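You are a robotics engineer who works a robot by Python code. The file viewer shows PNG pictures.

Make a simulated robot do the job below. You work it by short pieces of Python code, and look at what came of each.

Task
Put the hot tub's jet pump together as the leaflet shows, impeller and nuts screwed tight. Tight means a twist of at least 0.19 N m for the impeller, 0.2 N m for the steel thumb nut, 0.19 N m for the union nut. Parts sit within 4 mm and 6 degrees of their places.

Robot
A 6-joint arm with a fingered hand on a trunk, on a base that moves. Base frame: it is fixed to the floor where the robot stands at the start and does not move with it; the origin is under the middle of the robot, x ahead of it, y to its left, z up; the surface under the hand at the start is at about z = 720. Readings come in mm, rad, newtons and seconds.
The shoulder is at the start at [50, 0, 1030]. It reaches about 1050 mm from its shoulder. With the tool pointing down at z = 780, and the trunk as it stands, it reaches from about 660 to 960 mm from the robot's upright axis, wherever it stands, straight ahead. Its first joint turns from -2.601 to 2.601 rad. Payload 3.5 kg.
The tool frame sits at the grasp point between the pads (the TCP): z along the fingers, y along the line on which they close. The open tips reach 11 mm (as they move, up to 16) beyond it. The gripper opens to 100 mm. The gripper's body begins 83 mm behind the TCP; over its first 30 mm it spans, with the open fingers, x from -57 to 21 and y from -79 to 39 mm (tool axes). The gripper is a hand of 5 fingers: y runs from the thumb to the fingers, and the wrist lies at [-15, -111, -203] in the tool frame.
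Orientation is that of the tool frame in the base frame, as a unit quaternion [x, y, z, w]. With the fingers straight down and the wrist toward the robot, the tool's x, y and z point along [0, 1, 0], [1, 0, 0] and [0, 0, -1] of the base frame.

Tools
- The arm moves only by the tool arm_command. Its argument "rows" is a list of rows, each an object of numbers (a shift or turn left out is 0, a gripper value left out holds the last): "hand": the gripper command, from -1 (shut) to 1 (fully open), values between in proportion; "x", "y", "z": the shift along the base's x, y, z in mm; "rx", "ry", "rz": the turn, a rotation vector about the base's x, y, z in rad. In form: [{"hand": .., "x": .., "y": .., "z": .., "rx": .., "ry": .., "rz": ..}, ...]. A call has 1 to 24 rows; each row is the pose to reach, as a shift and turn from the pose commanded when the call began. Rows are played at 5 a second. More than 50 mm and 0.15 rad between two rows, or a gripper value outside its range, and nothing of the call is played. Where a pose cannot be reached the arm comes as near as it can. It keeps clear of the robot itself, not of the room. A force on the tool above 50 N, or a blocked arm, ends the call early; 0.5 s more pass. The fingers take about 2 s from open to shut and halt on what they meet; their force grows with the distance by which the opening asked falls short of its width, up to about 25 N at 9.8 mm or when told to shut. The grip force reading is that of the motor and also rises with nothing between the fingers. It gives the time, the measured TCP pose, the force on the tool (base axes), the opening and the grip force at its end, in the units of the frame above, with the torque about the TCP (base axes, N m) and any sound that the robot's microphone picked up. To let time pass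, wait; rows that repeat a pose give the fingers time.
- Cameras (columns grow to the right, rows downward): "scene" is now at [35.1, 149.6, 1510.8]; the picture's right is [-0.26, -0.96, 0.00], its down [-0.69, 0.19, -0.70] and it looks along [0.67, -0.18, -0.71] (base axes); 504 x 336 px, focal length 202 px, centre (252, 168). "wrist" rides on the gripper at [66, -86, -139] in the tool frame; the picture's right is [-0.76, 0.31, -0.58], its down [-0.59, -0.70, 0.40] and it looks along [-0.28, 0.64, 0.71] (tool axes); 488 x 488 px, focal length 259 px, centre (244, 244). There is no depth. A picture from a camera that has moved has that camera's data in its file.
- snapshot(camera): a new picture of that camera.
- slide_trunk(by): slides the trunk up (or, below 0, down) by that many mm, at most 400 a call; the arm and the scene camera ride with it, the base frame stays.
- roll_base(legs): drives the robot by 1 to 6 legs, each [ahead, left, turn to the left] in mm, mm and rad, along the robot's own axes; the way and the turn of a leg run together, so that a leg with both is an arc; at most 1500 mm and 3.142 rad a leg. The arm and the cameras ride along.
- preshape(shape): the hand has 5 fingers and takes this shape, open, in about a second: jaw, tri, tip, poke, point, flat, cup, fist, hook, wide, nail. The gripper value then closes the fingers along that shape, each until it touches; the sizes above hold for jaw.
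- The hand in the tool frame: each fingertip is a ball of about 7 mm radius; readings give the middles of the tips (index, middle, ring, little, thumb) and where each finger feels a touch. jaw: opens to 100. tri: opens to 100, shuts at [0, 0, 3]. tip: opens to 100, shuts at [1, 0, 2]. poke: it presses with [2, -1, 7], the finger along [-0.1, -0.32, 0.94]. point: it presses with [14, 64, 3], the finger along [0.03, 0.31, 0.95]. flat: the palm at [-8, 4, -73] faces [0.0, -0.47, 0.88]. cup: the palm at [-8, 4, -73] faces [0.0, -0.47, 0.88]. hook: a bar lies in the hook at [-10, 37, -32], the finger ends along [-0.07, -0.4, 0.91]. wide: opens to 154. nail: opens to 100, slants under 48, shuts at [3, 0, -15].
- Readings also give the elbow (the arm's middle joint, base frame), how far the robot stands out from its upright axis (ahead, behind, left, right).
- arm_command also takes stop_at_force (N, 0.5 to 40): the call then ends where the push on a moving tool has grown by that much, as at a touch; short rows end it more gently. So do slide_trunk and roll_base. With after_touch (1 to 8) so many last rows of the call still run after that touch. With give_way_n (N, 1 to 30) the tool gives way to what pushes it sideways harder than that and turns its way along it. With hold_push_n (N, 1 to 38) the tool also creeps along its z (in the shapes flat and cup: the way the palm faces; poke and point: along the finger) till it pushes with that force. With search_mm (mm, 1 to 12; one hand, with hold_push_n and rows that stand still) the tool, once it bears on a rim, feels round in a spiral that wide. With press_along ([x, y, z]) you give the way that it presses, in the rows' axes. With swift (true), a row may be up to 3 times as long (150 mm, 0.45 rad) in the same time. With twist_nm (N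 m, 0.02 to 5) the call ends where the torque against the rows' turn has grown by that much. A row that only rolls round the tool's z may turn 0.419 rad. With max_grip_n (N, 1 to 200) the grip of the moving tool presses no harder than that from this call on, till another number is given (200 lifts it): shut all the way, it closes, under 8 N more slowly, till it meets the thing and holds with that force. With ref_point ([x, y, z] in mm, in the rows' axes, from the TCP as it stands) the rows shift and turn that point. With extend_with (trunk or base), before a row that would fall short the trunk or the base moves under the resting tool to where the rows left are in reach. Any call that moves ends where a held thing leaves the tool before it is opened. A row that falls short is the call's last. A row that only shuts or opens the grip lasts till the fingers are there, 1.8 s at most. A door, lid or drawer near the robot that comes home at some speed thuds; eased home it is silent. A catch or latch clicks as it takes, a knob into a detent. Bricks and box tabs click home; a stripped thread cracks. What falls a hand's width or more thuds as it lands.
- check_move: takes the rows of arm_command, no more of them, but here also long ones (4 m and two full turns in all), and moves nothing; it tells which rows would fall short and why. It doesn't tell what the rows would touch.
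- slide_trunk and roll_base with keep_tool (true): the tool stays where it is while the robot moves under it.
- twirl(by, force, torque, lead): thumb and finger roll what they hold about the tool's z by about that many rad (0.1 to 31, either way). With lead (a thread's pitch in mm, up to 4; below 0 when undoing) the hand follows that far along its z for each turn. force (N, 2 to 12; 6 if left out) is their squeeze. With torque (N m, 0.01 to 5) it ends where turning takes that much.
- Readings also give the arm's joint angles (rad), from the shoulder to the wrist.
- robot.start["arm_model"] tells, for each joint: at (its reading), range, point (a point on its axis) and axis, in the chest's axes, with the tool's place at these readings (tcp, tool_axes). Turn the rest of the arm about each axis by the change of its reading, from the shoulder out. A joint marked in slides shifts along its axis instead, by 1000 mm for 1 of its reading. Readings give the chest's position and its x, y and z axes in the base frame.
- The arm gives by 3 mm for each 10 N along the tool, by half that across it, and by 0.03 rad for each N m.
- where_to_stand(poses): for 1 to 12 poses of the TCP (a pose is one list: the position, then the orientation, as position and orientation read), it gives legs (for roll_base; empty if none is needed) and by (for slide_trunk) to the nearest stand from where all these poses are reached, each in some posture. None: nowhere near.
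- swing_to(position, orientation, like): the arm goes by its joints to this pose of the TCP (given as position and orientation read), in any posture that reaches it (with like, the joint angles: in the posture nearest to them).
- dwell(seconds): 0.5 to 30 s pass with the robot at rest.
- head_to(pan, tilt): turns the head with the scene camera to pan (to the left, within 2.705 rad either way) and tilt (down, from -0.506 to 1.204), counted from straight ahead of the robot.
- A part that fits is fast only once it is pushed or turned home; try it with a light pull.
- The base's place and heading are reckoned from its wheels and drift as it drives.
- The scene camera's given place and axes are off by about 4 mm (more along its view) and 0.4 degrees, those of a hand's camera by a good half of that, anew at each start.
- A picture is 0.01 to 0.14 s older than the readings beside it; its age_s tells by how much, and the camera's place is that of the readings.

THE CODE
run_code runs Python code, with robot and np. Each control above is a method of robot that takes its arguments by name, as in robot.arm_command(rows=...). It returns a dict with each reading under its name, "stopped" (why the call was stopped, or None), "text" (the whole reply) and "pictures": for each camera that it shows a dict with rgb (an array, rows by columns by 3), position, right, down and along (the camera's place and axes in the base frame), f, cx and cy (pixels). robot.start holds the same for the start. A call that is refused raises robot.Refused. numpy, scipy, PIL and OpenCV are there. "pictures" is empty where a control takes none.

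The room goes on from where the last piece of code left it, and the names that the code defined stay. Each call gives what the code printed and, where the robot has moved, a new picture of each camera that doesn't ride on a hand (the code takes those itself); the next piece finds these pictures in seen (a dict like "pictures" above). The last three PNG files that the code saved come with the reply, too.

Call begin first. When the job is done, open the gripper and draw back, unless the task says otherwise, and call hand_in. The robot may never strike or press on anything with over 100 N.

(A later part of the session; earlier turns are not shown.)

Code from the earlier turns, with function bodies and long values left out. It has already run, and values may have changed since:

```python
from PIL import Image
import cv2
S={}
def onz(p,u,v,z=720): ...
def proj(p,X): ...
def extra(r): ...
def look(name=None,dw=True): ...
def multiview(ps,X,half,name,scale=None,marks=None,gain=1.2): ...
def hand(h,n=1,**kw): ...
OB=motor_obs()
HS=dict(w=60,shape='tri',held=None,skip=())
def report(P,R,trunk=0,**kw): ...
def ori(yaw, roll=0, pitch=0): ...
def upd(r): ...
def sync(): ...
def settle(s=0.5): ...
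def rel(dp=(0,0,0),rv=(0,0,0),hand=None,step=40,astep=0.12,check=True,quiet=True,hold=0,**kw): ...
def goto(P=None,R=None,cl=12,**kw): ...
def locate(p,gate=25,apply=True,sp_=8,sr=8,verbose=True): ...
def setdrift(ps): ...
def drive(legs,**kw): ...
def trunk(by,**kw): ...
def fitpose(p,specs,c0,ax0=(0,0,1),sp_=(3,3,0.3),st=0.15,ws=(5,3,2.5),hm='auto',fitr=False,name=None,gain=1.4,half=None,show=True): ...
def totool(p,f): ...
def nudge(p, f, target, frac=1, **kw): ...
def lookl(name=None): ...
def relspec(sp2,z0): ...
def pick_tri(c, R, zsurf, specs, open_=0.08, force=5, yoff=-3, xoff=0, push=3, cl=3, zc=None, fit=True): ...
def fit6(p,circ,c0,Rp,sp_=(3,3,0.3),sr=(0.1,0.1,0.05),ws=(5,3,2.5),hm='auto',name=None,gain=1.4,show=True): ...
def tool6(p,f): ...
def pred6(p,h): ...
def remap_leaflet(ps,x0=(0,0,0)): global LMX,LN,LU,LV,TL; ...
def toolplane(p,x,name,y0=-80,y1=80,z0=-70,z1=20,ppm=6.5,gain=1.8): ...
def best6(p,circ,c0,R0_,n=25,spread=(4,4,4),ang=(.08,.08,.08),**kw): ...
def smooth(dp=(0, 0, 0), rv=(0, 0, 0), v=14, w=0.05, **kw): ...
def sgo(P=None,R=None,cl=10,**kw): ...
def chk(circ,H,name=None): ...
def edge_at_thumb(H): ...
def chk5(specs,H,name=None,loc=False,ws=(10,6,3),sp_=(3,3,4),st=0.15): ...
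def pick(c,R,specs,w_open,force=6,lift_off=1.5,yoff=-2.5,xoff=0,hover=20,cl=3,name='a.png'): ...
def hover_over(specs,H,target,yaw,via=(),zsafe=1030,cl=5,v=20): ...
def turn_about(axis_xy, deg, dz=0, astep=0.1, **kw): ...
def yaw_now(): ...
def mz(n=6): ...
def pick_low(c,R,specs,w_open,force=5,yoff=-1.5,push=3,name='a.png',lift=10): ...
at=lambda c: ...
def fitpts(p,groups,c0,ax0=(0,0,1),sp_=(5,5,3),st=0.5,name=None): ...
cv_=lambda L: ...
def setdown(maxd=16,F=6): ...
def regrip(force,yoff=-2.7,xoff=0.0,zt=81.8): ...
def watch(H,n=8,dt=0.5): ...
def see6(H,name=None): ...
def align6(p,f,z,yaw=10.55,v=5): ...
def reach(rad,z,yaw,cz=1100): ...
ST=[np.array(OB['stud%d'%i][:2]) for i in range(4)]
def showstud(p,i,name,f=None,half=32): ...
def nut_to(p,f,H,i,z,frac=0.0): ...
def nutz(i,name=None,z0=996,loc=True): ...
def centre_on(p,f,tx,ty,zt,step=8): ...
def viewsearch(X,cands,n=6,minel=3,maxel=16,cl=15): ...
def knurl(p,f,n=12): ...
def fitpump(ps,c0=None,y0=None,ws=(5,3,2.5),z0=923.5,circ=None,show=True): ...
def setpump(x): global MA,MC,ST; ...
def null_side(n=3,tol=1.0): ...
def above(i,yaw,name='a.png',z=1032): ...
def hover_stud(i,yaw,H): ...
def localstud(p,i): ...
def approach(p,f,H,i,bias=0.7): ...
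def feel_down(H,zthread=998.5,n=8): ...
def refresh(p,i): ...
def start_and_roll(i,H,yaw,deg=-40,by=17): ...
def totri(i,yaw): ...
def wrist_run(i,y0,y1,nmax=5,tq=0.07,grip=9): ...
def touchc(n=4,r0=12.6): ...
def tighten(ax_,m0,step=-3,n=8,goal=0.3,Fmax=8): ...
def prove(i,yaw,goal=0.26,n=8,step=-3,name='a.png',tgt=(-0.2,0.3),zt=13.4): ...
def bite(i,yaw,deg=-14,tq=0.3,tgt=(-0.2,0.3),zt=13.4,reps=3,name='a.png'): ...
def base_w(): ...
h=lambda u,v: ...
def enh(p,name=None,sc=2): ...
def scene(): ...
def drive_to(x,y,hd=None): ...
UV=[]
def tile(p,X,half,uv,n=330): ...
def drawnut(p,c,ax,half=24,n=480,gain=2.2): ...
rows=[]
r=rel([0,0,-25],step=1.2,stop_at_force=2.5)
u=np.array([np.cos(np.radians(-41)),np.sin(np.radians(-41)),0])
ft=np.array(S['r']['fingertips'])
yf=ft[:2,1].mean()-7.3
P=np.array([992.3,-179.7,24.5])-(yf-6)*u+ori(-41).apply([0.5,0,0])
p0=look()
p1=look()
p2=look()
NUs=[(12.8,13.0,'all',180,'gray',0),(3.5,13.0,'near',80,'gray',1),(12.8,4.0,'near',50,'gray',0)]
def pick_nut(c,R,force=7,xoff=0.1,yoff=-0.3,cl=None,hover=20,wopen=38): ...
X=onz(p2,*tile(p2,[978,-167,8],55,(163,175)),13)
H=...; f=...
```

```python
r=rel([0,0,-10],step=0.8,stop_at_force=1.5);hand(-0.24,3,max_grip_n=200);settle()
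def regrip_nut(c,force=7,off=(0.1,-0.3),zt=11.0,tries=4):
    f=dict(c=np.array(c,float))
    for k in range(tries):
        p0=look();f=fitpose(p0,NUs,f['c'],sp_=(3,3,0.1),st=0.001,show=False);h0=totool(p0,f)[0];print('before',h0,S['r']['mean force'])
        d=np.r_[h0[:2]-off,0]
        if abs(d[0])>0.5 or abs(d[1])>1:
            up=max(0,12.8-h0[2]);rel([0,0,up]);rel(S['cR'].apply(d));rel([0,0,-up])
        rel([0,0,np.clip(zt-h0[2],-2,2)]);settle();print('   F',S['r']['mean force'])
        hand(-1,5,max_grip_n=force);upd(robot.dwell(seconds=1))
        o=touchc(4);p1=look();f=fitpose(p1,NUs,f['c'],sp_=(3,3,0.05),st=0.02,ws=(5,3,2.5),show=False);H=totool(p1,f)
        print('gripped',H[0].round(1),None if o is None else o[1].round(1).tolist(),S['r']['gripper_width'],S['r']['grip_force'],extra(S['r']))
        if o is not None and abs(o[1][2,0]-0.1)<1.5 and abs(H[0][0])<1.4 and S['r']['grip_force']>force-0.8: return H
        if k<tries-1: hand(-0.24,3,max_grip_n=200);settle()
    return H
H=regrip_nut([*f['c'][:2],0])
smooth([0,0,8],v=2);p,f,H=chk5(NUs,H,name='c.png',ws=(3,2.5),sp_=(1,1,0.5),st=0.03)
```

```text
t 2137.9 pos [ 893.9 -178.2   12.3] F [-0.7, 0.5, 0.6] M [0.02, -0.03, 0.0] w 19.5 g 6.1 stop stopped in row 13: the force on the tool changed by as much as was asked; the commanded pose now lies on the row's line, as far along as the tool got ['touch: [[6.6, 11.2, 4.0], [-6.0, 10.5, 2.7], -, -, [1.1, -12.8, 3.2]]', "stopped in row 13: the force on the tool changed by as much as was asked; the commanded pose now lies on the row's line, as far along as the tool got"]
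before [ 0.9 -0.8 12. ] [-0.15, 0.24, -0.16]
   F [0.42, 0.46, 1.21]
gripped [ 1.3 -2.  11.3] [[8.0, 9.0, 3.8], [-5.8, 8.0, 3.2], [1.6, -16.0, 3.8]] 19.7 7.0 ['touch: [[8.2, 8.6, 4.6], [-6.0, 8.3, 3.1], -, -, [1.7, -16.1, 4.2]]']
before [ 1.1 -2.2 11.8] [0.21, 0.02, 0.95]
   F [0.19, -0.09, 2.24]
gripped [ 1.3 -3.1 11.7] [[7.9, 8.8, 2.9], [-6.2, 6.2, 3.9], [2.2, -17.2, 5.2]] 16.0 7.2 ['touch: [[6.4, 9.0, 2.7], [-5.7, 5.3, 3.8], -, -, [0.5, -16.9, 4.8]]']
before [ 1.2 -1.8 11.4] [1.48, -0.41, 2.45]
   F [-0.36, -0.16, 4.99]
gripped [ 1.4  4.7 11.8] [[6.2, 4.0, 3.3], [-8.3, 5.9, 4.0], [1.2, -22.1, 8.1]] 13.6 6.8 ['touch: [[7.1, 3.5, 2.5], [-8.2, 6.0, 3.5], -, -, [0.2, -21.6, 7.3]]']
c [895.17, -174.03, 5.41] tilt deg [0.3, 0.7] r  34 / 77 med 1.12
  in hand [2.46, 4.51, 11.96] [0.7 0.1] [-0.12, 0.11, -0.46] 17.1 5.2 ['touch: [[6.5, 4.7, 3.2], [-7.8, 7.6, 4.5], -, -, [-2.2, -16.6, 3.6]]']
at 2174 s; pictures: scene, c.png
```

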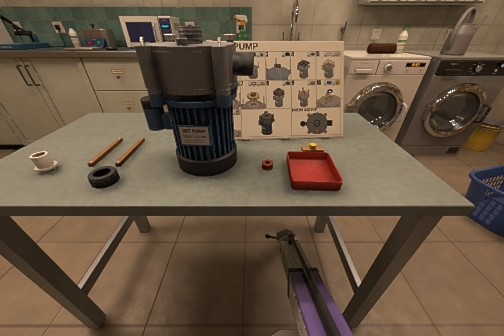

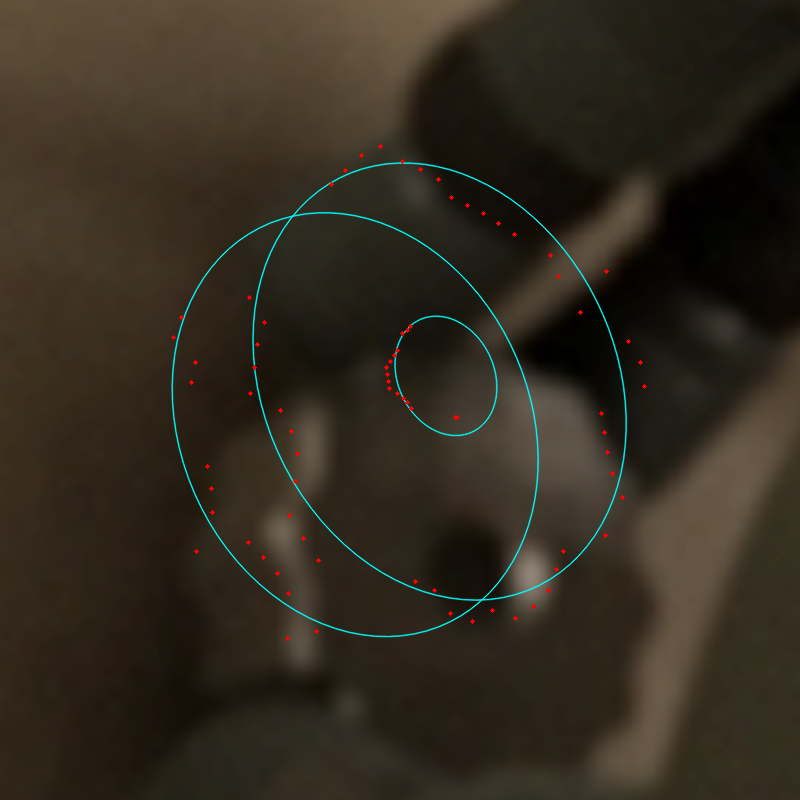

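```python
r=rel([0,0,-10],step=0.8,stop_at_force=1.5);rel([0,0,0.4]);hand(-0.2,3,max_grip_n=200);settle();rel([0,0,22],step=6);sync()
p=look();f=fitpose(p,NUs,[*(S['cp']+S['cR'].apply([0,-5,0]))[:2],0],sp_=(5,5,0.1),st=0.001,ws=(9,6,4,2.5),name='a.png',gain=2.2)
def pick_nut(c,R,force=7,xoff=-0.3,yoff=-0.3,cl=None,hover=20,wopen=36,lo=0.3,tries=4):
    c=np.array(c,float);off=np.array([xoff,yoff,0.]);hh=wopen/50-1
    P=c-R.apply(off);P[2]=c[2]+12.2+hover
    hand(hh,2,max_grip_n=200);settle();HS['w']=wopen
    goto(P,R,cl=cl);p=look()
    f=fitpose(p,NUs,c,sp_=(3,3,0.3),st=0.001,ws=(7,4,2.5));d=f['c']-(p['Pt']+p['Rt'].apply(off));assert np.linalg.norm(d[:2])<6,d
    r=rel([d[0],d[1],-hover+3],step=5,stop_at_force=3)
    for k in range(tries):
        p0=look();f=fitpose(p0,NUs,f['c'],sp_=(3,3,0.1),st=0.001,show=False);h0=totool(p0,f)[0]
        rel(S['cR'].apply(np.r_[h0[:2]-off[:2],0]))
        r=rel([0,0,-6],step=0.5,stop_at_force=1.8);rel([0,0,lo]);settle()
        p0=look(dw=False);f=fitpose(p0,NUs,f['c'],sp_=(3,3,0.1),st=0.001,show=False);print('before',totool(p0,f)[0],S['r']['mean force'])
        hand(-1,5,max_grip_n=force);upd(robot.dwell(seconds=1))
        o=touchc(4);p1=look();f=fitpose(p1,NUs,f['c'],sp_=(3,3,0.05),st=0.02,ws=(5,3,2.5),show=False);H=totool(p1,f)
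        print('gripped',H[0].round(1),None if o is None else o[1].round(1).tolist(),S['r']['gripper_width'],S['r']['grip_force'])
        if o is not None and abs(o[1][2,0]-0.1)<1.4 and o[1][2,1]>-16 and abs(H[0][0])<1.4 and S['r']['grip_force']>force-0.8: break
        hand(hh,3,max_grip_n=200);settle();rel([0,0,3])
    else: raise RuntimeError('no good grip')
    smooth([0,0,8],v=2)
    return chk5(NUs,H,name='c.png',ws=(3,2.5),sp_=(1,1,0.5),st=0.03)
p,f,H=pick_nut(f['c'],ori(0))
```

```text
t 2176.1 pos [ 890.2 -176.3   13.3] F [0.3, 0.2, 0.4] M [0.01, 0.0, 0.01] w 17.1 g 4.5 stop stopped in row 9: the force on the tool changed by as much as was asked; the commanded pose now lies on the row's line, as far along as the tool got ['touch: [[5.1, 4.8, 2.7], [-8.2, 6.5, 4.0], -, -, [-1.5, -17.3, 4.3]]', "stopped in row 9: the force on the tool changed by as much as was asked; the commanded pose now lies on the row's line, as far along as the tool got"]
c [886.61, -179.37, -0.0] tilt deg [0.0, 0.0] r  59 / 81 med 0.53
c [886.13, -178.56, -0.02] tilt deg [0.0, 0.0] r  69 / 85 med 0.36
t 2188.2 pos [ 886.1 -175.4   12.2] F [0.4, -0.4, 0.3] M [-0.05, 0.02, -0.01] w 36.0 g 0.1 stop stopped in row 10: the force on the tool changed by as much as was asked; the commanded pose now lies on the row's line, as far along as the tool got ["stopped in row 10: the force on the tool changed by as much as was asked; the commanded pose now lies on the row's line, as far along as the tool got"]
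before [-1.5 -0.2 11.4] [-0.04, 0.08, 0.32]
gripped [-2.  -0.9 11.5] [[7.0, 9.1, 3.6], [-7.1, 10.8, 4.0], [-1.7, -15.0, 4.1]] 18.4 4.6
t 2201.2 pos [ 887.6 -178.9   12.5] F [0.2, -0.5, 0.8] M [-0.02, 0.02, 0.01] w 36.3 g 0.0 stop stopped in row 9: the force on the tool changed by as much as was asked; the commanded pose now lies on the row's line, as far along as the tool got ['touch: [-, -, -, -, [3.6, -28.3, 12.9]]', "stopped in row 9: the force on the tool changed by as much as was asked; the commanded pose now lies on the row's line, as far along as the tool got"]
before [ 1.5 -0.2 11.3] [0.23, 0.05, 0.52]
gripped [ 1.4 -1.  11.4] [[7.3, 10.8, 3.7], [-6.2, 10.2, 3.8], [2.0, -13.9, 3.0]] 19.3 5.1
t 2214.4 pos [ 887.  -178.2   12.2] F [-0.5, 0.0, 0.0] M [0.0, 0.01, 0.04] w 33.7 g 0.0 stop stopped in row 9: the force on the tool changed by as much as was asked; the commanded pose now lies on the row's line, as far along as the tool got ["stopped in row 9: the force on the tool changed by as much as was asked; the commanded pose now lies on the row's line, as far along as the tool got"]
before [-0.1 -0.8 11.6] [0.32, 0.05, 0.41]
gripped [-0.9 -1.9 11.6] [[7.0, 9.1, 3.9], [-7.2, 9.2, 3.8], [-0.4, -16.0, 3.1]] 18.1 7.2
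c [884.37, -179.24, 8.76] tilt deg [-0.2, -0.1] r  54 / 85 med 0.54
  in hand [-0.82, -2.04, 11.74] [ 0.2 -0.1] [-0.02, -0.13, -0.16] 18.1 6.8 ['touch: [[6.9, 9.4, 4.1], [-7.2, 8.7, 3.6], -, -, [-0.4, -14.6, 2.8]]']
at 2223 s; pictures: scene, a.png, c.png
```

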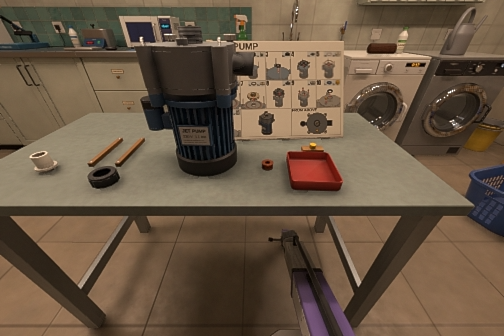

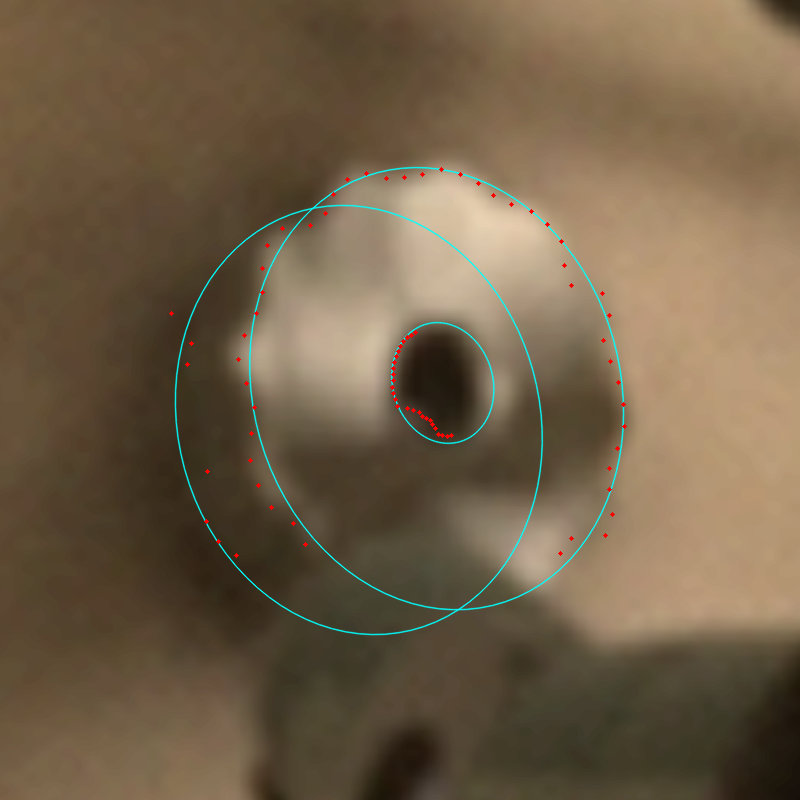

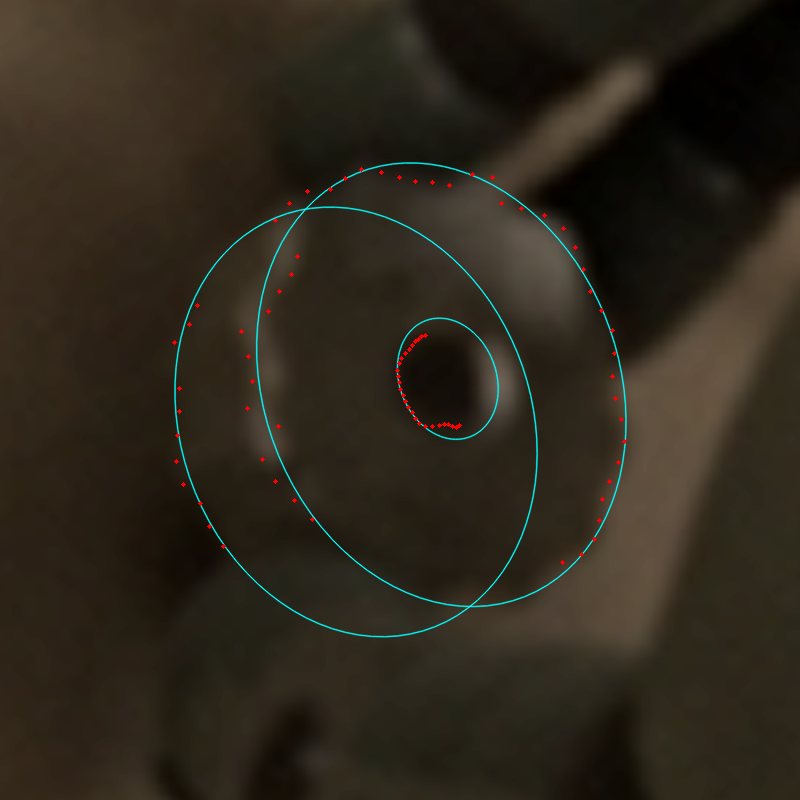

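```python
HS['w']=26
def holdok(H):
    p,f,H=chk5(NUs,H,ws=(3,2.5),sp_=(1,1,0.5),st=0.03);assert S['r']['gripper_width']>12;return H
sgo([816,-205,40],ori(5),cl=None,v=10);H=holdok(H)
drive([[-425,0,0]]);print(base_w(),S['cp']);H=holdok(H)
c,h0=base_w();P=np.r_[c+660*np.array([np.cos(np.radians(-10)),np.sin(np.radians(-10))]),120];print(P)
sgo(P,ori(-10),cl=None,v=14);H=holdok(H)
```

```text
c [813.35, -205.26, 28.04] tilt deg [-0.0, 0.6] r  56 / 87 med 0.5
  in hand [-0.77, -1.96, 11.87] [0.5 0.3] [0.01, 0.1, -0.14] 18.1 6.9 ['touch: [[7.2, 8.9, 3.9], [-7.1, 8.3, 4.4], -, -, [-0.5, -14.7, 3.1]]']
t 2228.4 pos [ 391.1 -282.2   41.5] F [0.4, -1.1, -0.1] M [-0.01, 0.0, 0.04] w 18.1 g 6.9 stop None ['touch: [[7.5, 7.9, 3.5], [-6.9, 8.7, 4.0], -, -, [0.5, -14.6, 3.4]]']
[-268.1, -407.7, 0.208]
(array([-269.3, -386.8]), np.float64(10.667716270827752)) [ 389.8 -281.7   39.3]
c [388.44, -282.9, 27.17] tilt deg [0.1, 0.1] r  67 / 86 med 0.33
  in hand [-0.88, -2.11, 12.01] [-0.   0.3] [0.34, -0.33, -0.33] 18.1 6.7 ['touch: [[6.8, 8.8, 4.4], [-7.4, 8.6, 4.4], -, -, [0.0, -15.5, 3.5]]']
[ 380.9 -501.4  120. ]
c [379.34, -502.64, 107.99] tilt deg [1.4, -1.6] r  63 / 88 med 0.48
  in hand [-0.87, -1.69, 12.11] [-1.3  1.7] [-0.15, 0.28, -0.58] 18.3 6.5 ['touch: [[6.2, 8.8, 2.9], [-7.2, 9.0, 4.6], -, -, [-1.2, -15.2, 2.2]]']
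at 2236 s; pictures: scene
```

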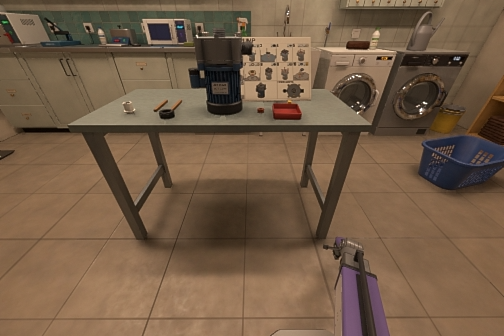

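```python
trunk(300);H=holdok(H);trunk(289);H=holdok(H);print(S['cp'],S['r']['chest position'])
sgo(S['cp']+[15,0,210],cl=None,v=25);sgo(S['cp']+[0,0,210],cl=None,v=25);H=holdok(H)
upd(robot.head_to(pan=-0.2,tilt=0.85))
drive_to(-70,-290);H=holdok(H)
HS['held']=np.array([[-1,0,5,10.]]);HS['skip']=('table',)
ps=[]
for P,R in [([700,-250,1080],ori(5)),([690,-130,1090],ori(10))]:
    sgo(P,R,v=20);p=look();o=locate(p,sp_=10,sr=10,gate=35);ps.append(p)
setdrift(ps);H=holdok(H)
```

```text
t 2240.2 pos [ 382.4 -501.   420.3] F [0.1, 0.3, -0.3] M [0.02, 0.0, -0.03] w 18.2 g 7.2 stop None ['touch: [[7.1, 9.0, 3.1], [-5.4, 9.6, 4.7], -, -, [0.2, -15.6, 3.2]]']
c [380.7, -502.35, 407.74] tilt deg [1.4, -1.2] r  65 / 91 med 0.42
  in hand [-0.58, -1.86, 12.27] [-0.9  1.6] [0.16, -0.13, -0.43] 18.2 6.8 ['touch: [[6.8, 9.6, 2.7], [-5.2, 10.0, 4.1], -, -, [-0.5, -14.3, 2.7]]']
t 2245.2 pos [ 382.2 -502.6  709.3] F [-0.8, 0.6, -1.0] M [0.01, -0.01, 0.03] w 18.2 g 7.7 stop None ['touch: [[7.8, 8.5, 3.1], [-6.9, 9.1, 4.4], -, -, [0.2, -15.8, 3.6]]']
c [380.19, -502.78, 697.18] tilt deg [1.1, -0.7] r  68 / 91 med 0.39
  in hand [-0.68, -1.86, 12.36] [-0.5  1.3] [-0.1, -0.36, -0.58] 18.2 6.8 ['touch: [[6.7, 8.6, 3.5], [-7.0, 9.8, 3.7], -, -, [0.4, -15.2, 2.8]]']
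[ 382.3 -502.6  709.7] [-268.6 -386.9 1102.7]
c [395.33, -503.02, 1116.73] tilt deg [0.8, 0.4] r  75 / 92 med 0.26
  in hand [-0.96, -1.8, 12.32] [0.5 0.7] [0.1, 0.62, -0.49] 18.1 6.9 ['touch: [[6.8, 9.2, 2.5], [-6.8, 9.1, 3.4], -, -, [0.1, -14.4, 3.1]]']
t 2255.7 pos [ 598.9 -404.9 1130.2] F [-0.6, 0.0, -0.1] M [-0.01, 0.0, 0.02] w 18.0 g 6.6 stop None ['touch: [[6.5, 8.7, 2.4], [-6.6, 8.6, 4.2], -, -, [-0.3, -15.5, 2.5]]']
[-61.8, -304.9, 0.207]
(array([ -64.7, -288.6]), np.float64(10.703721985154656)) [ 600.3 -404.  1130.2] -9.70938920646757
c [598.89, -404.18, 1117.43] tilt deg [1.6, -0.0] r  70 / 95 med 0.48
  in hand [-0.64, -1.56, 12.44] [0.2 1.6] [0.13, 0.03, -0.12] 18.0 7.3 ['touch: [[6.9, 9.0, 2.9], [-6.8, 9.0, 4.3], -, -, [-0.6, -15.1, 3.7]]']
locate 232 / 264 d [  5.6 -20.    0.4  -2.5   1.2  -8.9] sig [0.1 0.2 0.2]
locate 227 / 245 d [  7.5 -19.4   0.8   0.2   0.5  -9.1] sig [0.1 0.1 0.2]
drift -1.79 [17.3 -2.1  0. ] [[-0.4, -0.3, 0.4], [0.4, 0.3, 0.8]]
c [693.65, -149.79, 1075.79] tilt deg [0.6, 0.3] r  73 / 89 med 0.24
  in hand [-0.89, -1.8, 12.44] [0.6 0.5] [0.14, 0.0, -0.32] 17.0 7.0 ['touch: [[7.2, 8.2, 4.1], [-6.7, 8.7, 4.8], -, -, [0.0, -14.8, 3.0]]']
at 2265 s; pictures: scene
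```

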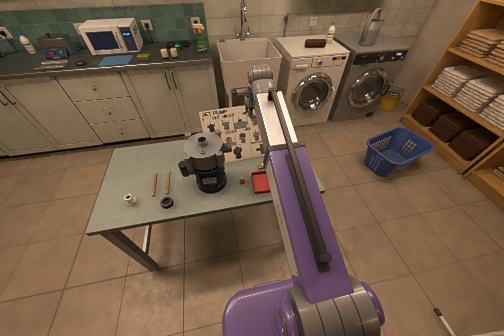

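```python
sgo([600,60,1085],ori(5),v=20)
p,f,H=hover_stud(3,0,H)
```

```text
c [531.43, 110.09, 1026.92] tilt deg [1.4, -0.3] r  62 / 91 med 0.41
  in hand [-0.47, -1.36, 12.43] [-0.3  1.1] [-0.26, -0.26, -0.42] 17.1 7.3 ['touch: [[8.6, 9.1, 2.4], [-5.6, 8.4, 3.7], -, -, [-0.2, -14.5, 2.5]]']
pump [608.07, 54.95, 7.55] med 0.52 158
at 2272 s; pictures: scene, a.png, b.png
```

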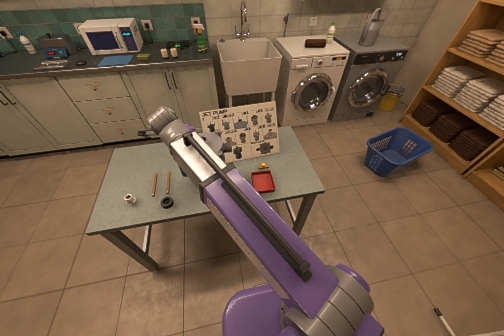

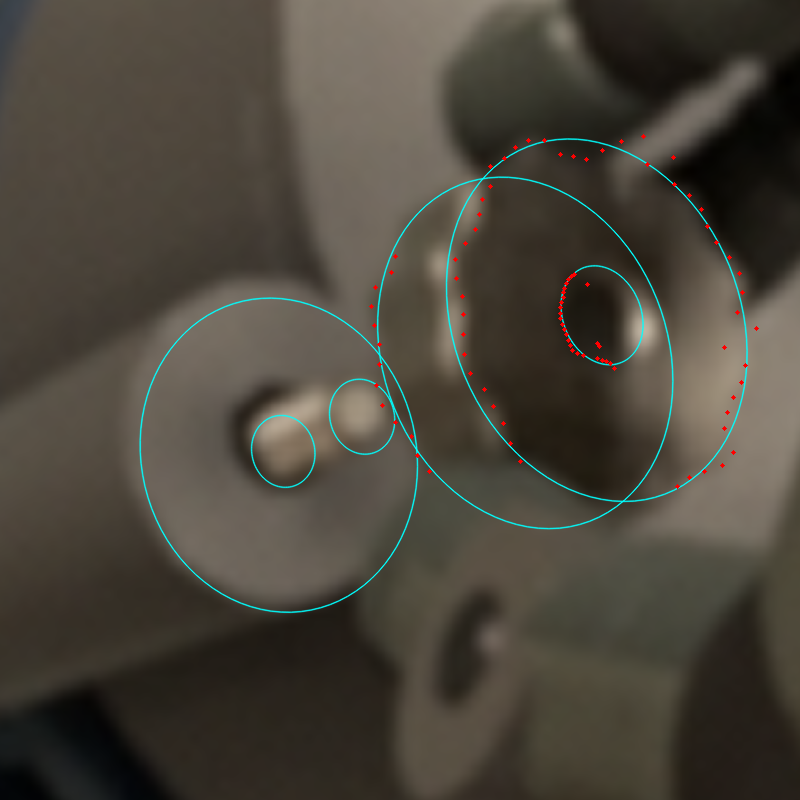

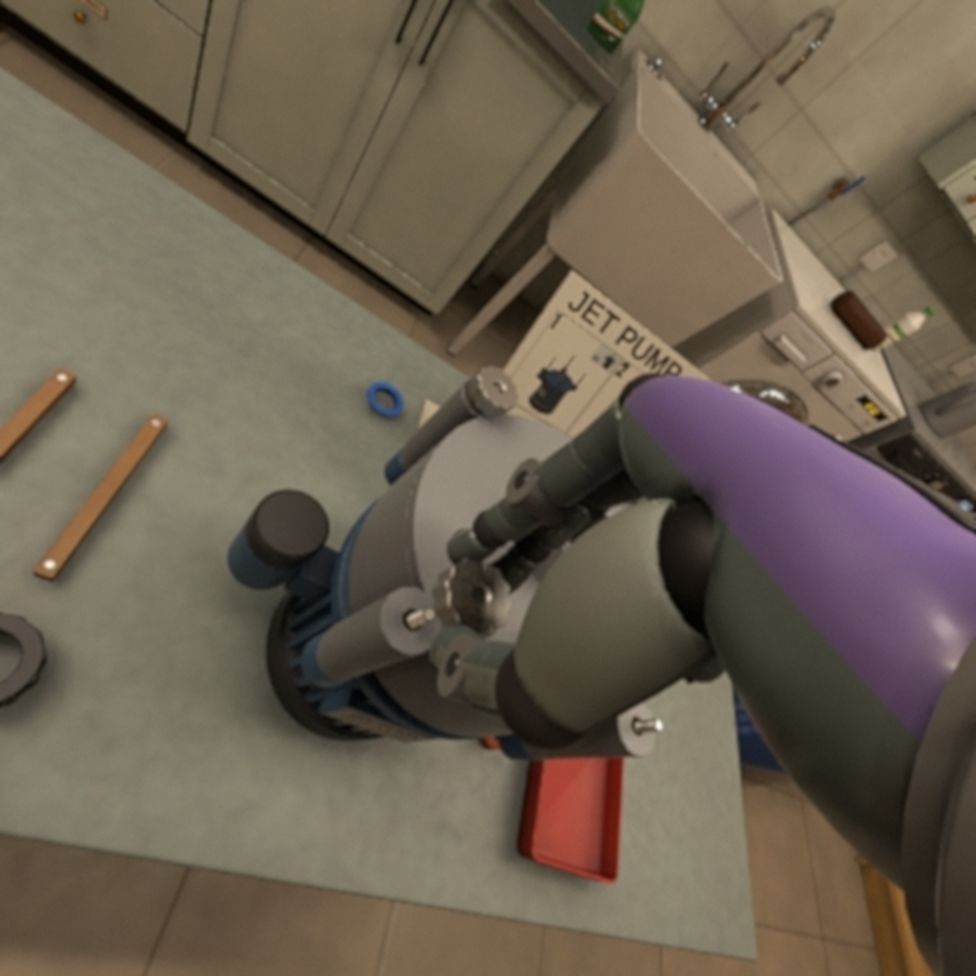

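```python
def studpix(p,i,uv,half=42,n=800):
    c=proj(p,np.r_[ST[i],1010]);return onz(p,*(c+(np.array(uv)+0.5-n/2)/(n/(2*half))),1004)[:2]
def approach(p,f,H,s,bias=0.3):
    v=p['along'][:2]/np.linalg.norm(p['along'][:2])
    for z in (1010,1006.5):
        nudge(p,f,[*(s-bias*v),z],frac=0.5 if z>1008 else 0,step=5)
        p,f,H=chk5(NUs,H,loc=True,ws=(3,2.5),sp_=(0.7,0.7,0.3),st=0.02)
    d=s-bias*v-f['c'][:2];print('last',d.round(2));rel([*d,0]);settle();return p,f,H
s=studpix(p,3,(355,410));print(s,ST[3])
p,f,H=approach(p,f,H,s);ok=feel_down(H);print(ok)
p,f,H=chk5(NUs,H,loc=True,ws=(3,2.5),sp_=(0.7,0.7,0.5),st=0.02);showstud(p,3,'a.png',f);
```

```text
[533.1 110.1] [533.  109.4]
nudge [  1.2   0.2 -16.9] [-0.2 -0.7  0. ]
c [535.1, 111.02, 1010.45] tilt deg [1.0, -0.5] r  53 / 88 med 0.57
  in hand [-0.03, -1.22, 12.49] [-0.6  1.5] [0.54, 0.17, -0.75] 17.2 7.0 ['touch: [[7.7, 8.6, 4.0], [-6.5, 9.0, 3.2], -, -, [1.0, -14.8, 2.5]]']
nudge [-2.3 -0.8 -3.9] [0. 0. 0.]
c [531.79, 110.43, 1007.48] tilt deg [1.0, -1.0] r  58 / 87 med 0.49
  in hand [0.1, -1.24, 12.52] [-1.1  1.6] [0.18, -0.1, -0.43] 16.4 7.3 ['touch: [[8.8, 9.0, 4.2], [-6.1, 9.6, 4.1], -, -, [1.0, -15.3, 2.6]]']
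last [ 1.  -0.2]
t 2280.0 pos [ 534.9  109.3 1013.9] F [0.8, -0.9, -0.7] M [0.01, -0.05, 0.01] w 13.9 g 4.5 stop stopped in row 14: the force on the tool changed by as much as was asked; the commanded pose now lies on the row's line, as far along as the tool got ['touch: [[7.4, 8.9, 2.8], [-7.0, 7.7, 3.0], -, -, [-0.5, -14.6, 2.5]]', "stopped in row 14: the force on the tool changed by as much as was asked; the commanded pose now lies on the row's line, as far along as the tool got"]
  bottom z 1001.4 [ 1. -0.  1.]
t 2284.7 pos [ 535.1  109.5 1011.4] F [1.4, -1.1, -0.5] M [0.0, -0.08, -0.01] w 12.9 g 6.0 stop stopped in row 14: the force on the tool changed by as much as was asked; the commanded pose now lies on the row's line, as far along as the tool got ['touch: [[8.2, 9.6, 2.5], [-6.3, 8.0, 3.3], -, -, [0.2, -13.4, 1.8]]', "stopped in row 14: the force on the tool changed by as much as was asked; the commanded pose now lies on the row's line, as far along as the tool got"]
  bottom z 998.9 [1.8 0.  0.7]
t 2288.2 pos [ 535.1  109.6 1007.5] F [1.0, -2.0, -1.4] M [0.0, 0.04, 0.02] w 11.8 g 5.5 stop stopped in row 8: the force on the tool changed by as much as was asked; the commanded pose now lies on the row's line, as far along as the tool got ['touch: [[7.8, 9.0, 2.7], [-7.5, 8.0, 3.2], -, -, [-1.2, -14.0, 1.5]]', "stopped in row 8: the force on the tool changed by as much as was asked; the commanded pose now lies on the row's line, as far along as the tool got"]
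  bottom z 994.9 [ 1.  -1.6 -1.8]
t 2291.2 pos [ 535.3  110.1 1008.1] F [-1.4, -2.1, -0.2] M [0.01, 0.03, 0.04] w 14.7 g 7.1 stop stopped in row 5: the force on the tool changed by as much as was asked; the commanded pose now lies on the row's line, as far along as the tool got ['touch: [[7.5, 9.4, 2.2], [-7.9, 7.7, 2.7], -, -, [-1.2, -15.0, 2.2]]', "stopped in row 5: the force on the tool changed by as much as was asked; the commanded pose now lies on the row's line, as far along as the tool got"]
  bottom z 995.7 [-0.3 -0.4  1.2]
t 2293.5 pos [ 535.4  109.9 1008. ] F [-0.6, -1.1, 0.4] M [0.0, 0.01, 0.0] w 15.8 g 6.3 stop stopped in row 4: the force on the tool changed by as much as was asked; the commanded pose now lies on the row's line, as far along as the tool got ['touch: [[8.4, 9.9, 2.8], [-6.7, 7.7, 2.9], -, -, [-1.4, -14.4, 1.9]]', "stopped in row 4: the force on the tool changed by as much as was asked; the commanded pose now lies on the row's line, as far along as the tool got"]
  bottom z 995.6 [-0.8 -0.6  0.9]
t 2296.9 pos [ 535.1  108.2 1007.7] F [2.7, 0.4, 1.1] M [0.02, 0.0, 0.03] w 13.9 g 7.1 stop stopped in row 5: the force on the tool changed by as much as was asked; the commanded pose now lies on the row's line, as far along as the tool got ['touch: [[7.8, 10.0, 3.6], [-7.0, 7.8, 2.9], -, -, [-1.8, -14.3, 2.3]]', "stopped in row 5: the force on the tool changed by as much as was asked; the commanded pose now lies on the row's line, as far along as the tool got"]
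  bottom z 995.2 [2.9 0.2 1.8]
True
c [533.63, 109.37, 994.58] tilt deg [1.2, -1.2] r  41 / 77 med 0.62
  in hand [0.78, -1.55, 12.86] [-1.3  1.8] [2.65, -0.3, 1.3] 13.9 7.2 ['touch: [[7.6, 10.3, 2.9], [-6.8, 7.7, 2.8], -, -, [-1.5, -13.9, 2.6]]']
at 2298 s; pictures: scene, a.png
```

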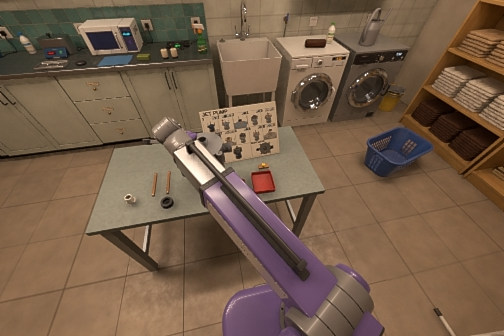

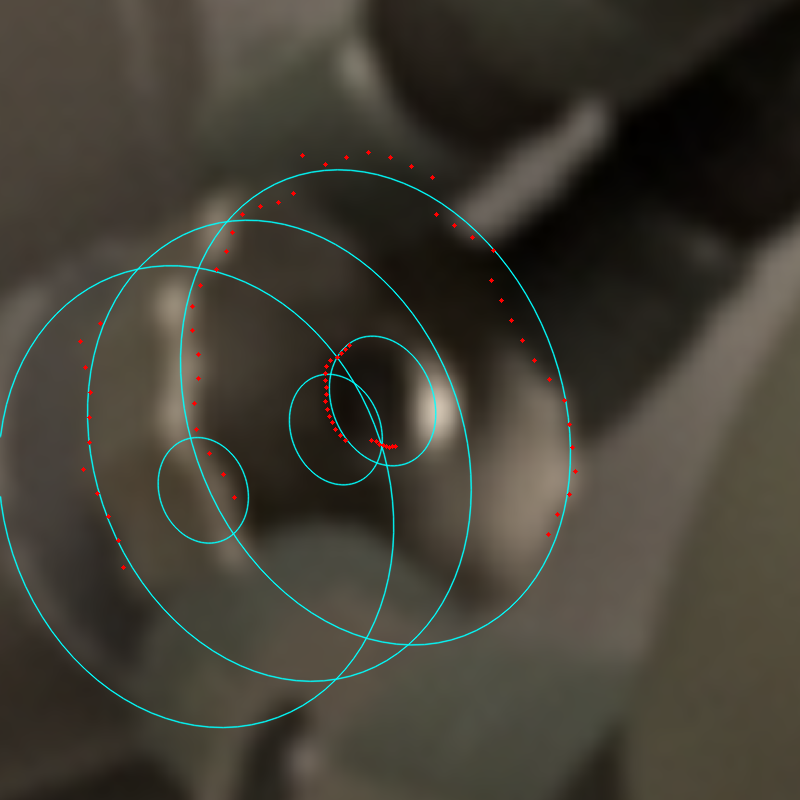

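```python
def start_and_roll(i,H,yaw,deg=-35,by=14):
    T=np.array([t for t in S['r']['touch'] if t is not None and len(t)==3]);c_=np.r_[(T[:2,0].mean()+T[2,0])/2,-1.2,0]
    ax_=(S['cp']+S['cR'].apply(c_))[:2]
    turn_about(ax_,deg,dz=-0.15,astep=0.08,twist_nm=0.12);print(mz(2))
    hand(-0.25,4,max_grip_n=200);settle();HS['held']=None;HS['w']=38;rel([0,0,40],step=8)
    goto(np.r_[ST[i],1070],ori(yaw),cl=4)
    upd(robot.preshape(shape='tip'));HS['shape']='tip';hand(-0.26,3);settle();sync()
    goto(np.r_[ST[i],1036],ori(yaw),cl=4)
    p,f=nutz(i,'a.png',995)
    centre_on(p,f,0.4,-0.3,13.2);print(S['cp'])
    r=upd(robot.twirl(by=by,force=6,lead=1.25));print(r['time'],r['moment'],r['text'].split('\n')[-3:]);settle();sync();print(yaw_now(),S['cp'])
    hand(-0.26,3);rel([0,0,30],step=8);goto(np.r_[ST[i],1034],ori(yaw),cl=4);p=lookl();fitpump([p]);return nutz(i,'b.png',992)
ST[3]=s;HS['w']=38;report(np.r_[ST[3],1005],ori(5),shape='tip',held=None)
p,f=start_and_roll(3,H,5)
```

```text
[ 533.1  110.1 1005. ] q [-0.54, 1.75, 0.0, 0.11, -0.38, -1.23, 0.66] err 0.0 [('housing', 4), ('ear3', 9), ('stud3', 15), ('hinlet', 31)]
t 2300.3 pos [ 535.3  108.6 1007.3] F [0.4, -0.3, 1.4] M [0.01, 0.01, 0.0] w 13.9 g 7.1 stop None ['touch: [[7.1, 9.4, 2.9], [-6.9, 8.4, 3.1], -, -, [0.0, -13.4, 1.7]]']
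(array([-0.,  0.,  0.]), array([-0.2, -0.6,  2. ]))
c [533.44, 110.31, 996.12] tilt deg [0.1, 0.0] r  85 / 101 med 0.26
[ 534.2  110.3 1011.1]
2361.2 [-0.03, 0.01, 0.0] ['head pan, tilt: [-0.201, 0.85]', 'fingers rolled: 14.015', 'strokes: 22']
5.020156795024291 [ 535.3  110.  1005.8]
pump [608.93, 54.79, 7.26] med 0.37 148
c [533.04, 110.24, 992.61] tilt deg [-0.0, 0.0] r  73 / 95 med 0.37
at 2375 s; pictures: scene, a.png, b.png
```

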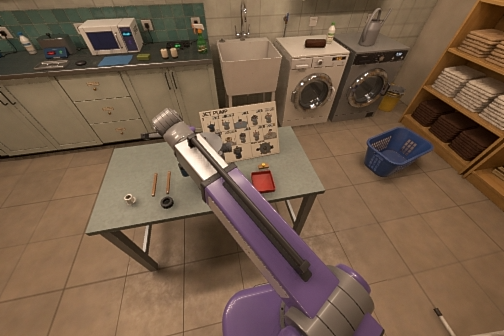

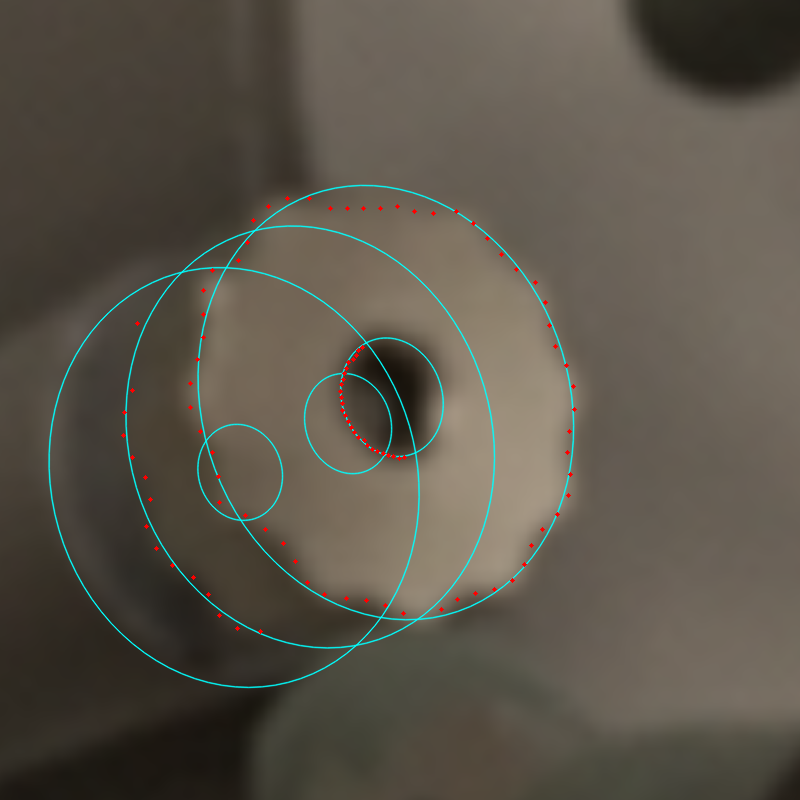

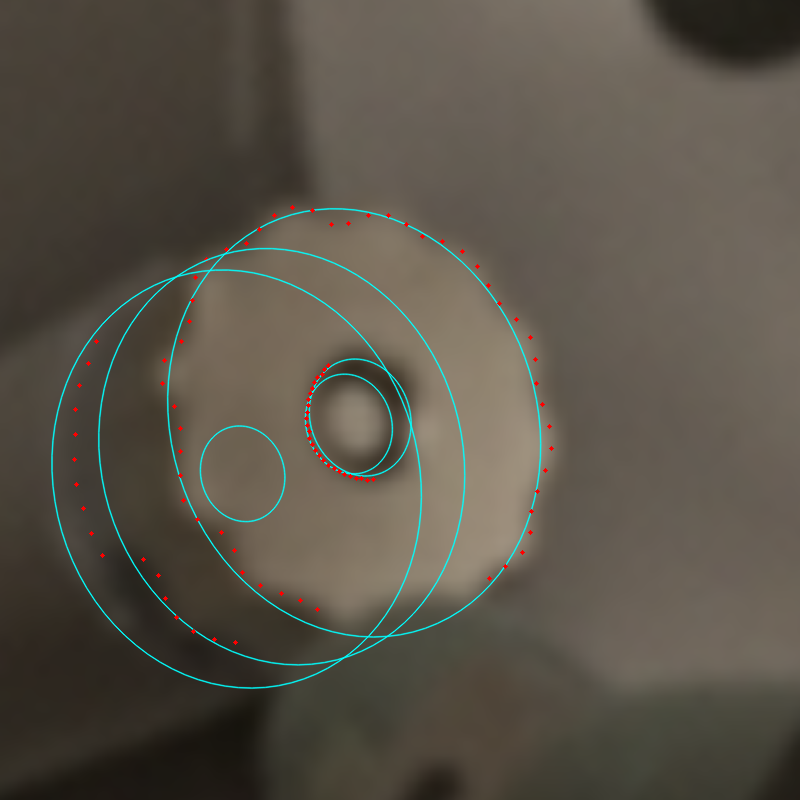

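```python
totri(3,60);OB['stud3']=(*ST[3],13,900,1005)
for y in (75,30,-15): report(np.r_[ST[3],1005],ori(y))
print(wrist_run(3,75,-15,nmax=4,tq=0.065));p,f=above(3,20)
```

```text
[ 533.1  110.1 1005. ] q [-0.32, 1.74, 0.0, 0.13, 0.47, -1.29, -0.83] err 0.0 [('housing', 4), ('stud3', 5), ('ear3', 9), ('boss', 29)]
[ 533.1  110.1 1005. ] q [-0.45, 1.75, 0.0, 0.09, -0.07, -1.11, 0.12] err 0.0 [('housing', 4), ('stud3', 6), ('ear3', 9), ('hinlet', 25)]
[ 533.1  110.1 1005. ] q [-0.59, 1.74, 0.0, 0.13, -0.55, -1.4, 1.03] err 0.0 [('housing', 4), ('stud3', 6), ('ear3', 9), ('hinlet', 24)]
few 3
c [533.38, 109.84, 992.2] tilt deg [0.0, -0.0] r  67 / 88 med 0.38
knurl (28.7, 0.24)
  tot 15 Mz 0.048 [2.1 0.5 0.1] 21.7 |  tot 30 Mz 0.022 [4.2 0.9 0.1] 22.0 |  tot 45 Mz 0.048 [3.5 0.7 0.3] 21.4 |  tot 60 Mz 0.033 [ 3.8  1.1 -0. ] 21.0 |  tot 75 Mz 0.062 [ 3.1 -1.   0. ] 20.6 |  tot 89 Mz 0.062 [ 2.6 -1.2 -0. ] 20.6 |
  tot 104 Mz 0.073 [ 2.6  1.2 -0.1] 17.7 |
True
c [533.46, 110.9, 991.86] tilt deg [0.0, 0.1] r  77 / 95 med 0.25
knurl (7.3, 0.4)
at 2427 s; pictures: scene, a.png
```

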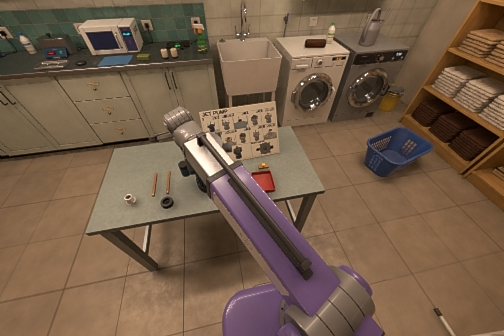

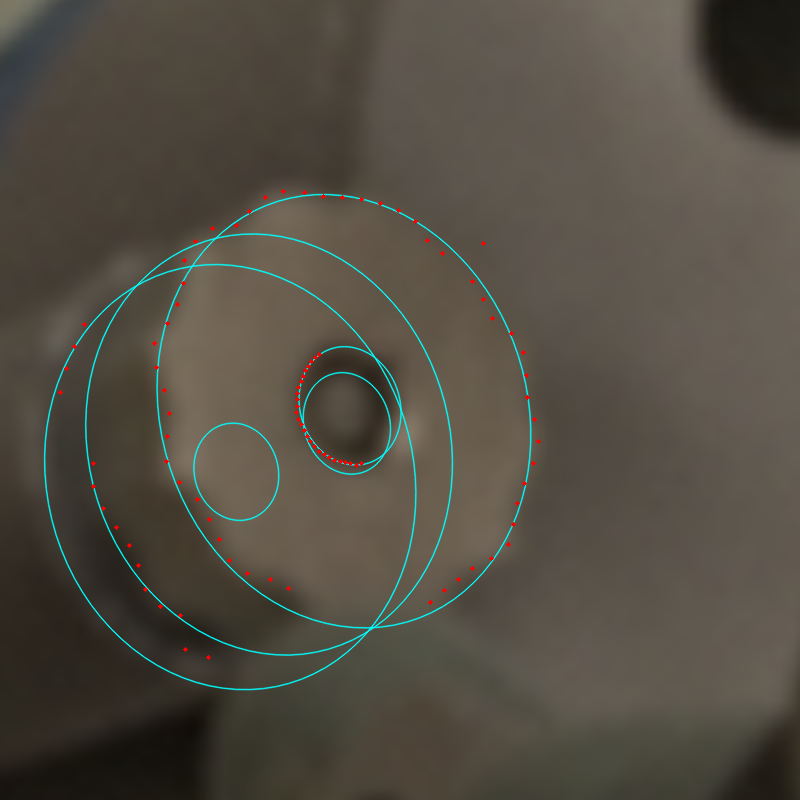

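```python
def nutz(i,name=None,z0=996,loc=True):
    p=lookl() if loc else look();f=fitpose(p,NUs,[*ST[i],z0],sp_=(0.5,0.5,4) if z0>993 else (2,2,0.5),st=0.005,ws=(5,3,2.5))
    if name: showstud(p,i,name,f)
    return p,f
def above(i,yaw,name='a.png',z=1032):
    goto(np.r_[ST[i],z],ori(yaw),cl=4);p,f=nutz(i,name,992);print('knurl',knurl(p,f));return p,f
b=bite(3,25,deg=-25,reps=5,tq=0.33,zt=13.0)
```

```text
c [533.46, 110.52, 991.97] tilt deg [-0.0, 0.0] r  79 / 97 med 0.37
knurl (9.1, 0.36)
grip [-3.2  2.1 -0.2] 12.5 25.1
grip [ 0.9  0.3 -0.1] 18.5 17.5
   end Mz 0.092 static 0.107 turn -24.9 None [ 5.3 -1.  -0.1] 15.3
grip [ 2.3 -1.7 -0.2] 17.3 24.8
   end Mz 0.122 static 0.157 turn -24.9 None [ 6.5 -1.4 -0.3] 17.2
grip [ 3.1  1.5 -0.2] 15.2 25.2
grip [-0.3  3.8  0. ] 13.0 25.2
grip [ 1.7 -1.7  0. ] 18.2 24.8
   end Mz 0.152 static 0.172 turn -24.6 None [ 5.2 -1.9 -0.2] 16.6
grip [-0.3  1.1  0.1] 16.1 17.7
   end Mz 0.202 static 0.202 turn -24.4 None [ 3.9  2.3 -0.1] 13.2
grip [-1.7  0.5  0.1] 18.6 17.1
   end Mz 0.192 static 0.262 turn -25.0 None [-2.3  1.9 -0.2] 15.4
c [533.4, 110.43, 991.97] tilt deg [-0.0, -0.0] r  73 / 90 med 0.27
knurl (1.3, 0.45)
best static 0.262  turned 7.8
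at 2512 s; pictures: scene, a.png
```

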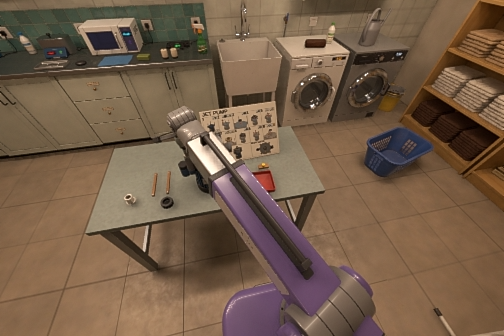

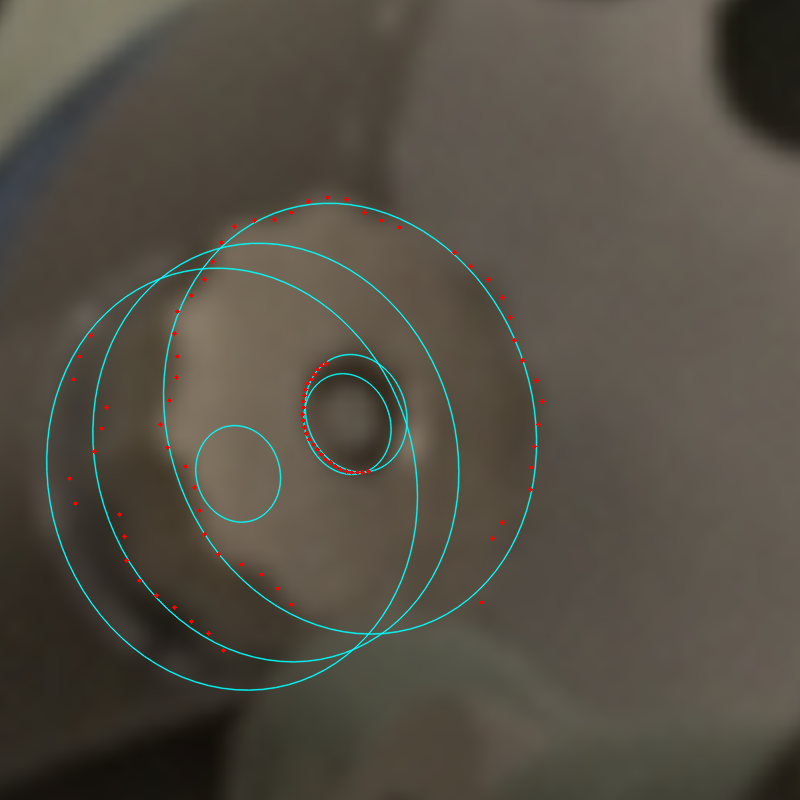

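```python
b=bite(3,25,deg=-20,reps=2,tq=0.33,zt=13.0);b=bite(3,20,deg=-19,reps=3,tq=0.33,zt=13.0)
```

```text
c [533.71, 110.34, 992.02] tilt deg [-0.0, 0.0] r  76 / 92 med 0.29
knurl (1.4, 0.41)
grip [ 0.5 -2.   0.2] 18.1 18.4
   end Mz 0.247 static 0.242 turn -19.4 None [ 3.4 -3.5 -0.1] 16.1
grip [ 0.9 -1.8  0. ] 17.9 17.6
   end Mz 0.207 static 0.252 turn -19.6 None [ 3.6 -1.7 -0.2] 15.2
c [534.22, 109.91, 992.04] tilt deg [-0.0, -0.0] r  73 / 97 med 0.33
knurl (26.1, 0.49)
best static 0.252  turned 5.3
c [532.93, 109.71, 992.01] tilt deg [-0.0, 0.0] r  80 / 100 med 0.37
knurl (25.5, 0.5)
grip [ 0.   0.3 -0.4] 14.4 25.4
   end Mz 0.248 static 0.223 turn -18.5 None [ 3.2 -0.7  0.1] 14.6
grip [-0.   0.3  0.4] 17.6 17.0
   end Mz 0.118 static 0.213 turn -18.7 None [ 2.5  0.6 -0.4] 12.3
grip [ 2.8 -0.5 -0.2] 15.1 25.7
grip [ 4.6  1.8 -0.4] 13.5 25.1
grip [-3.4  0.1  0.4] 14.8 24.9
grip [ 1.4 -0.1 -0.1] 15.0 25.2
   end Mz 0.088 static 0.193 turn -18.5 None [ 4.7 -1.1  0.1] 14.8
c [533.92, 110.67, 992.0] tilt deg [-0.0, 0.0] r  74 / 93 med 0.25
knurl (15.3, 0.51)
best static 0.223  turned 10.2
at 2601 s; pictures: scene, a.png
```

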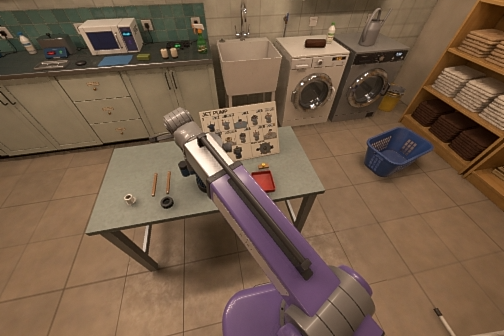

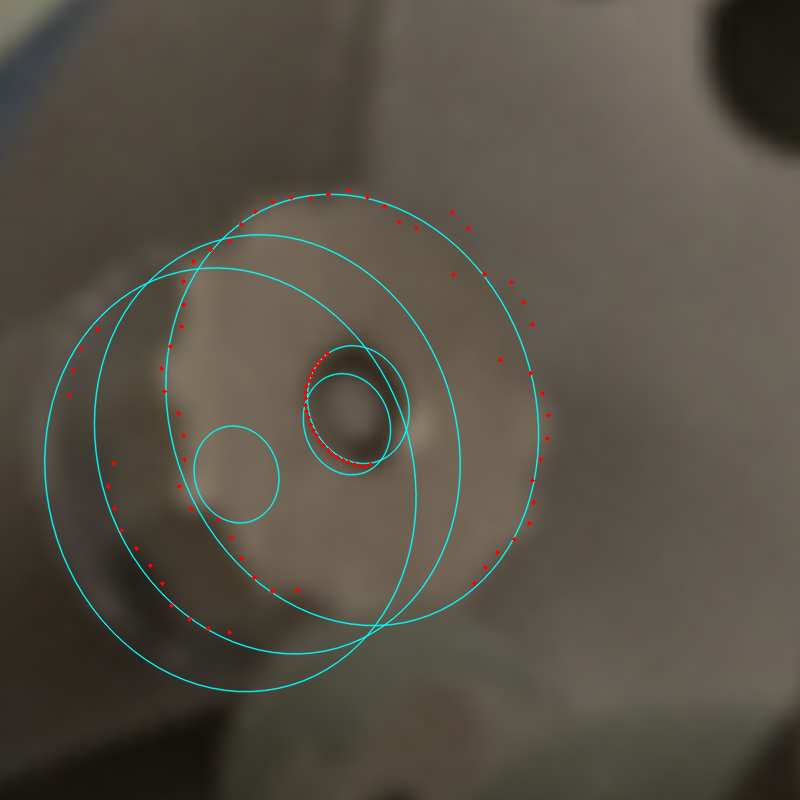

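```python
HS['skip']=();goto([600,-20,1140],ori(15),cl=5);goto([625,-180,1150],ori(10),cl=5)
upd(robot.head_to(pan=-1.6,tilt=0.9));q=scene();Image.fromarray(cv2.resize(q['rgb'],None,fx=2,fy=2)).save('a.png');upd(robot.head_to(pan=-0.2,tilt=0.85))
print([proj(q,np.array(X,float)).round(0)*2 for X in ([150,-780,0],[560,-900,0],[1100,-940,0],[-160,-1090,850],[0,-1100,850])])
```

```text
[array([458., 464.]), array([368., 422.]), array([256., 398.]), array([566., 254.]), array([508., 246.])]
at 2609 s; pictures: scene, a.png
```

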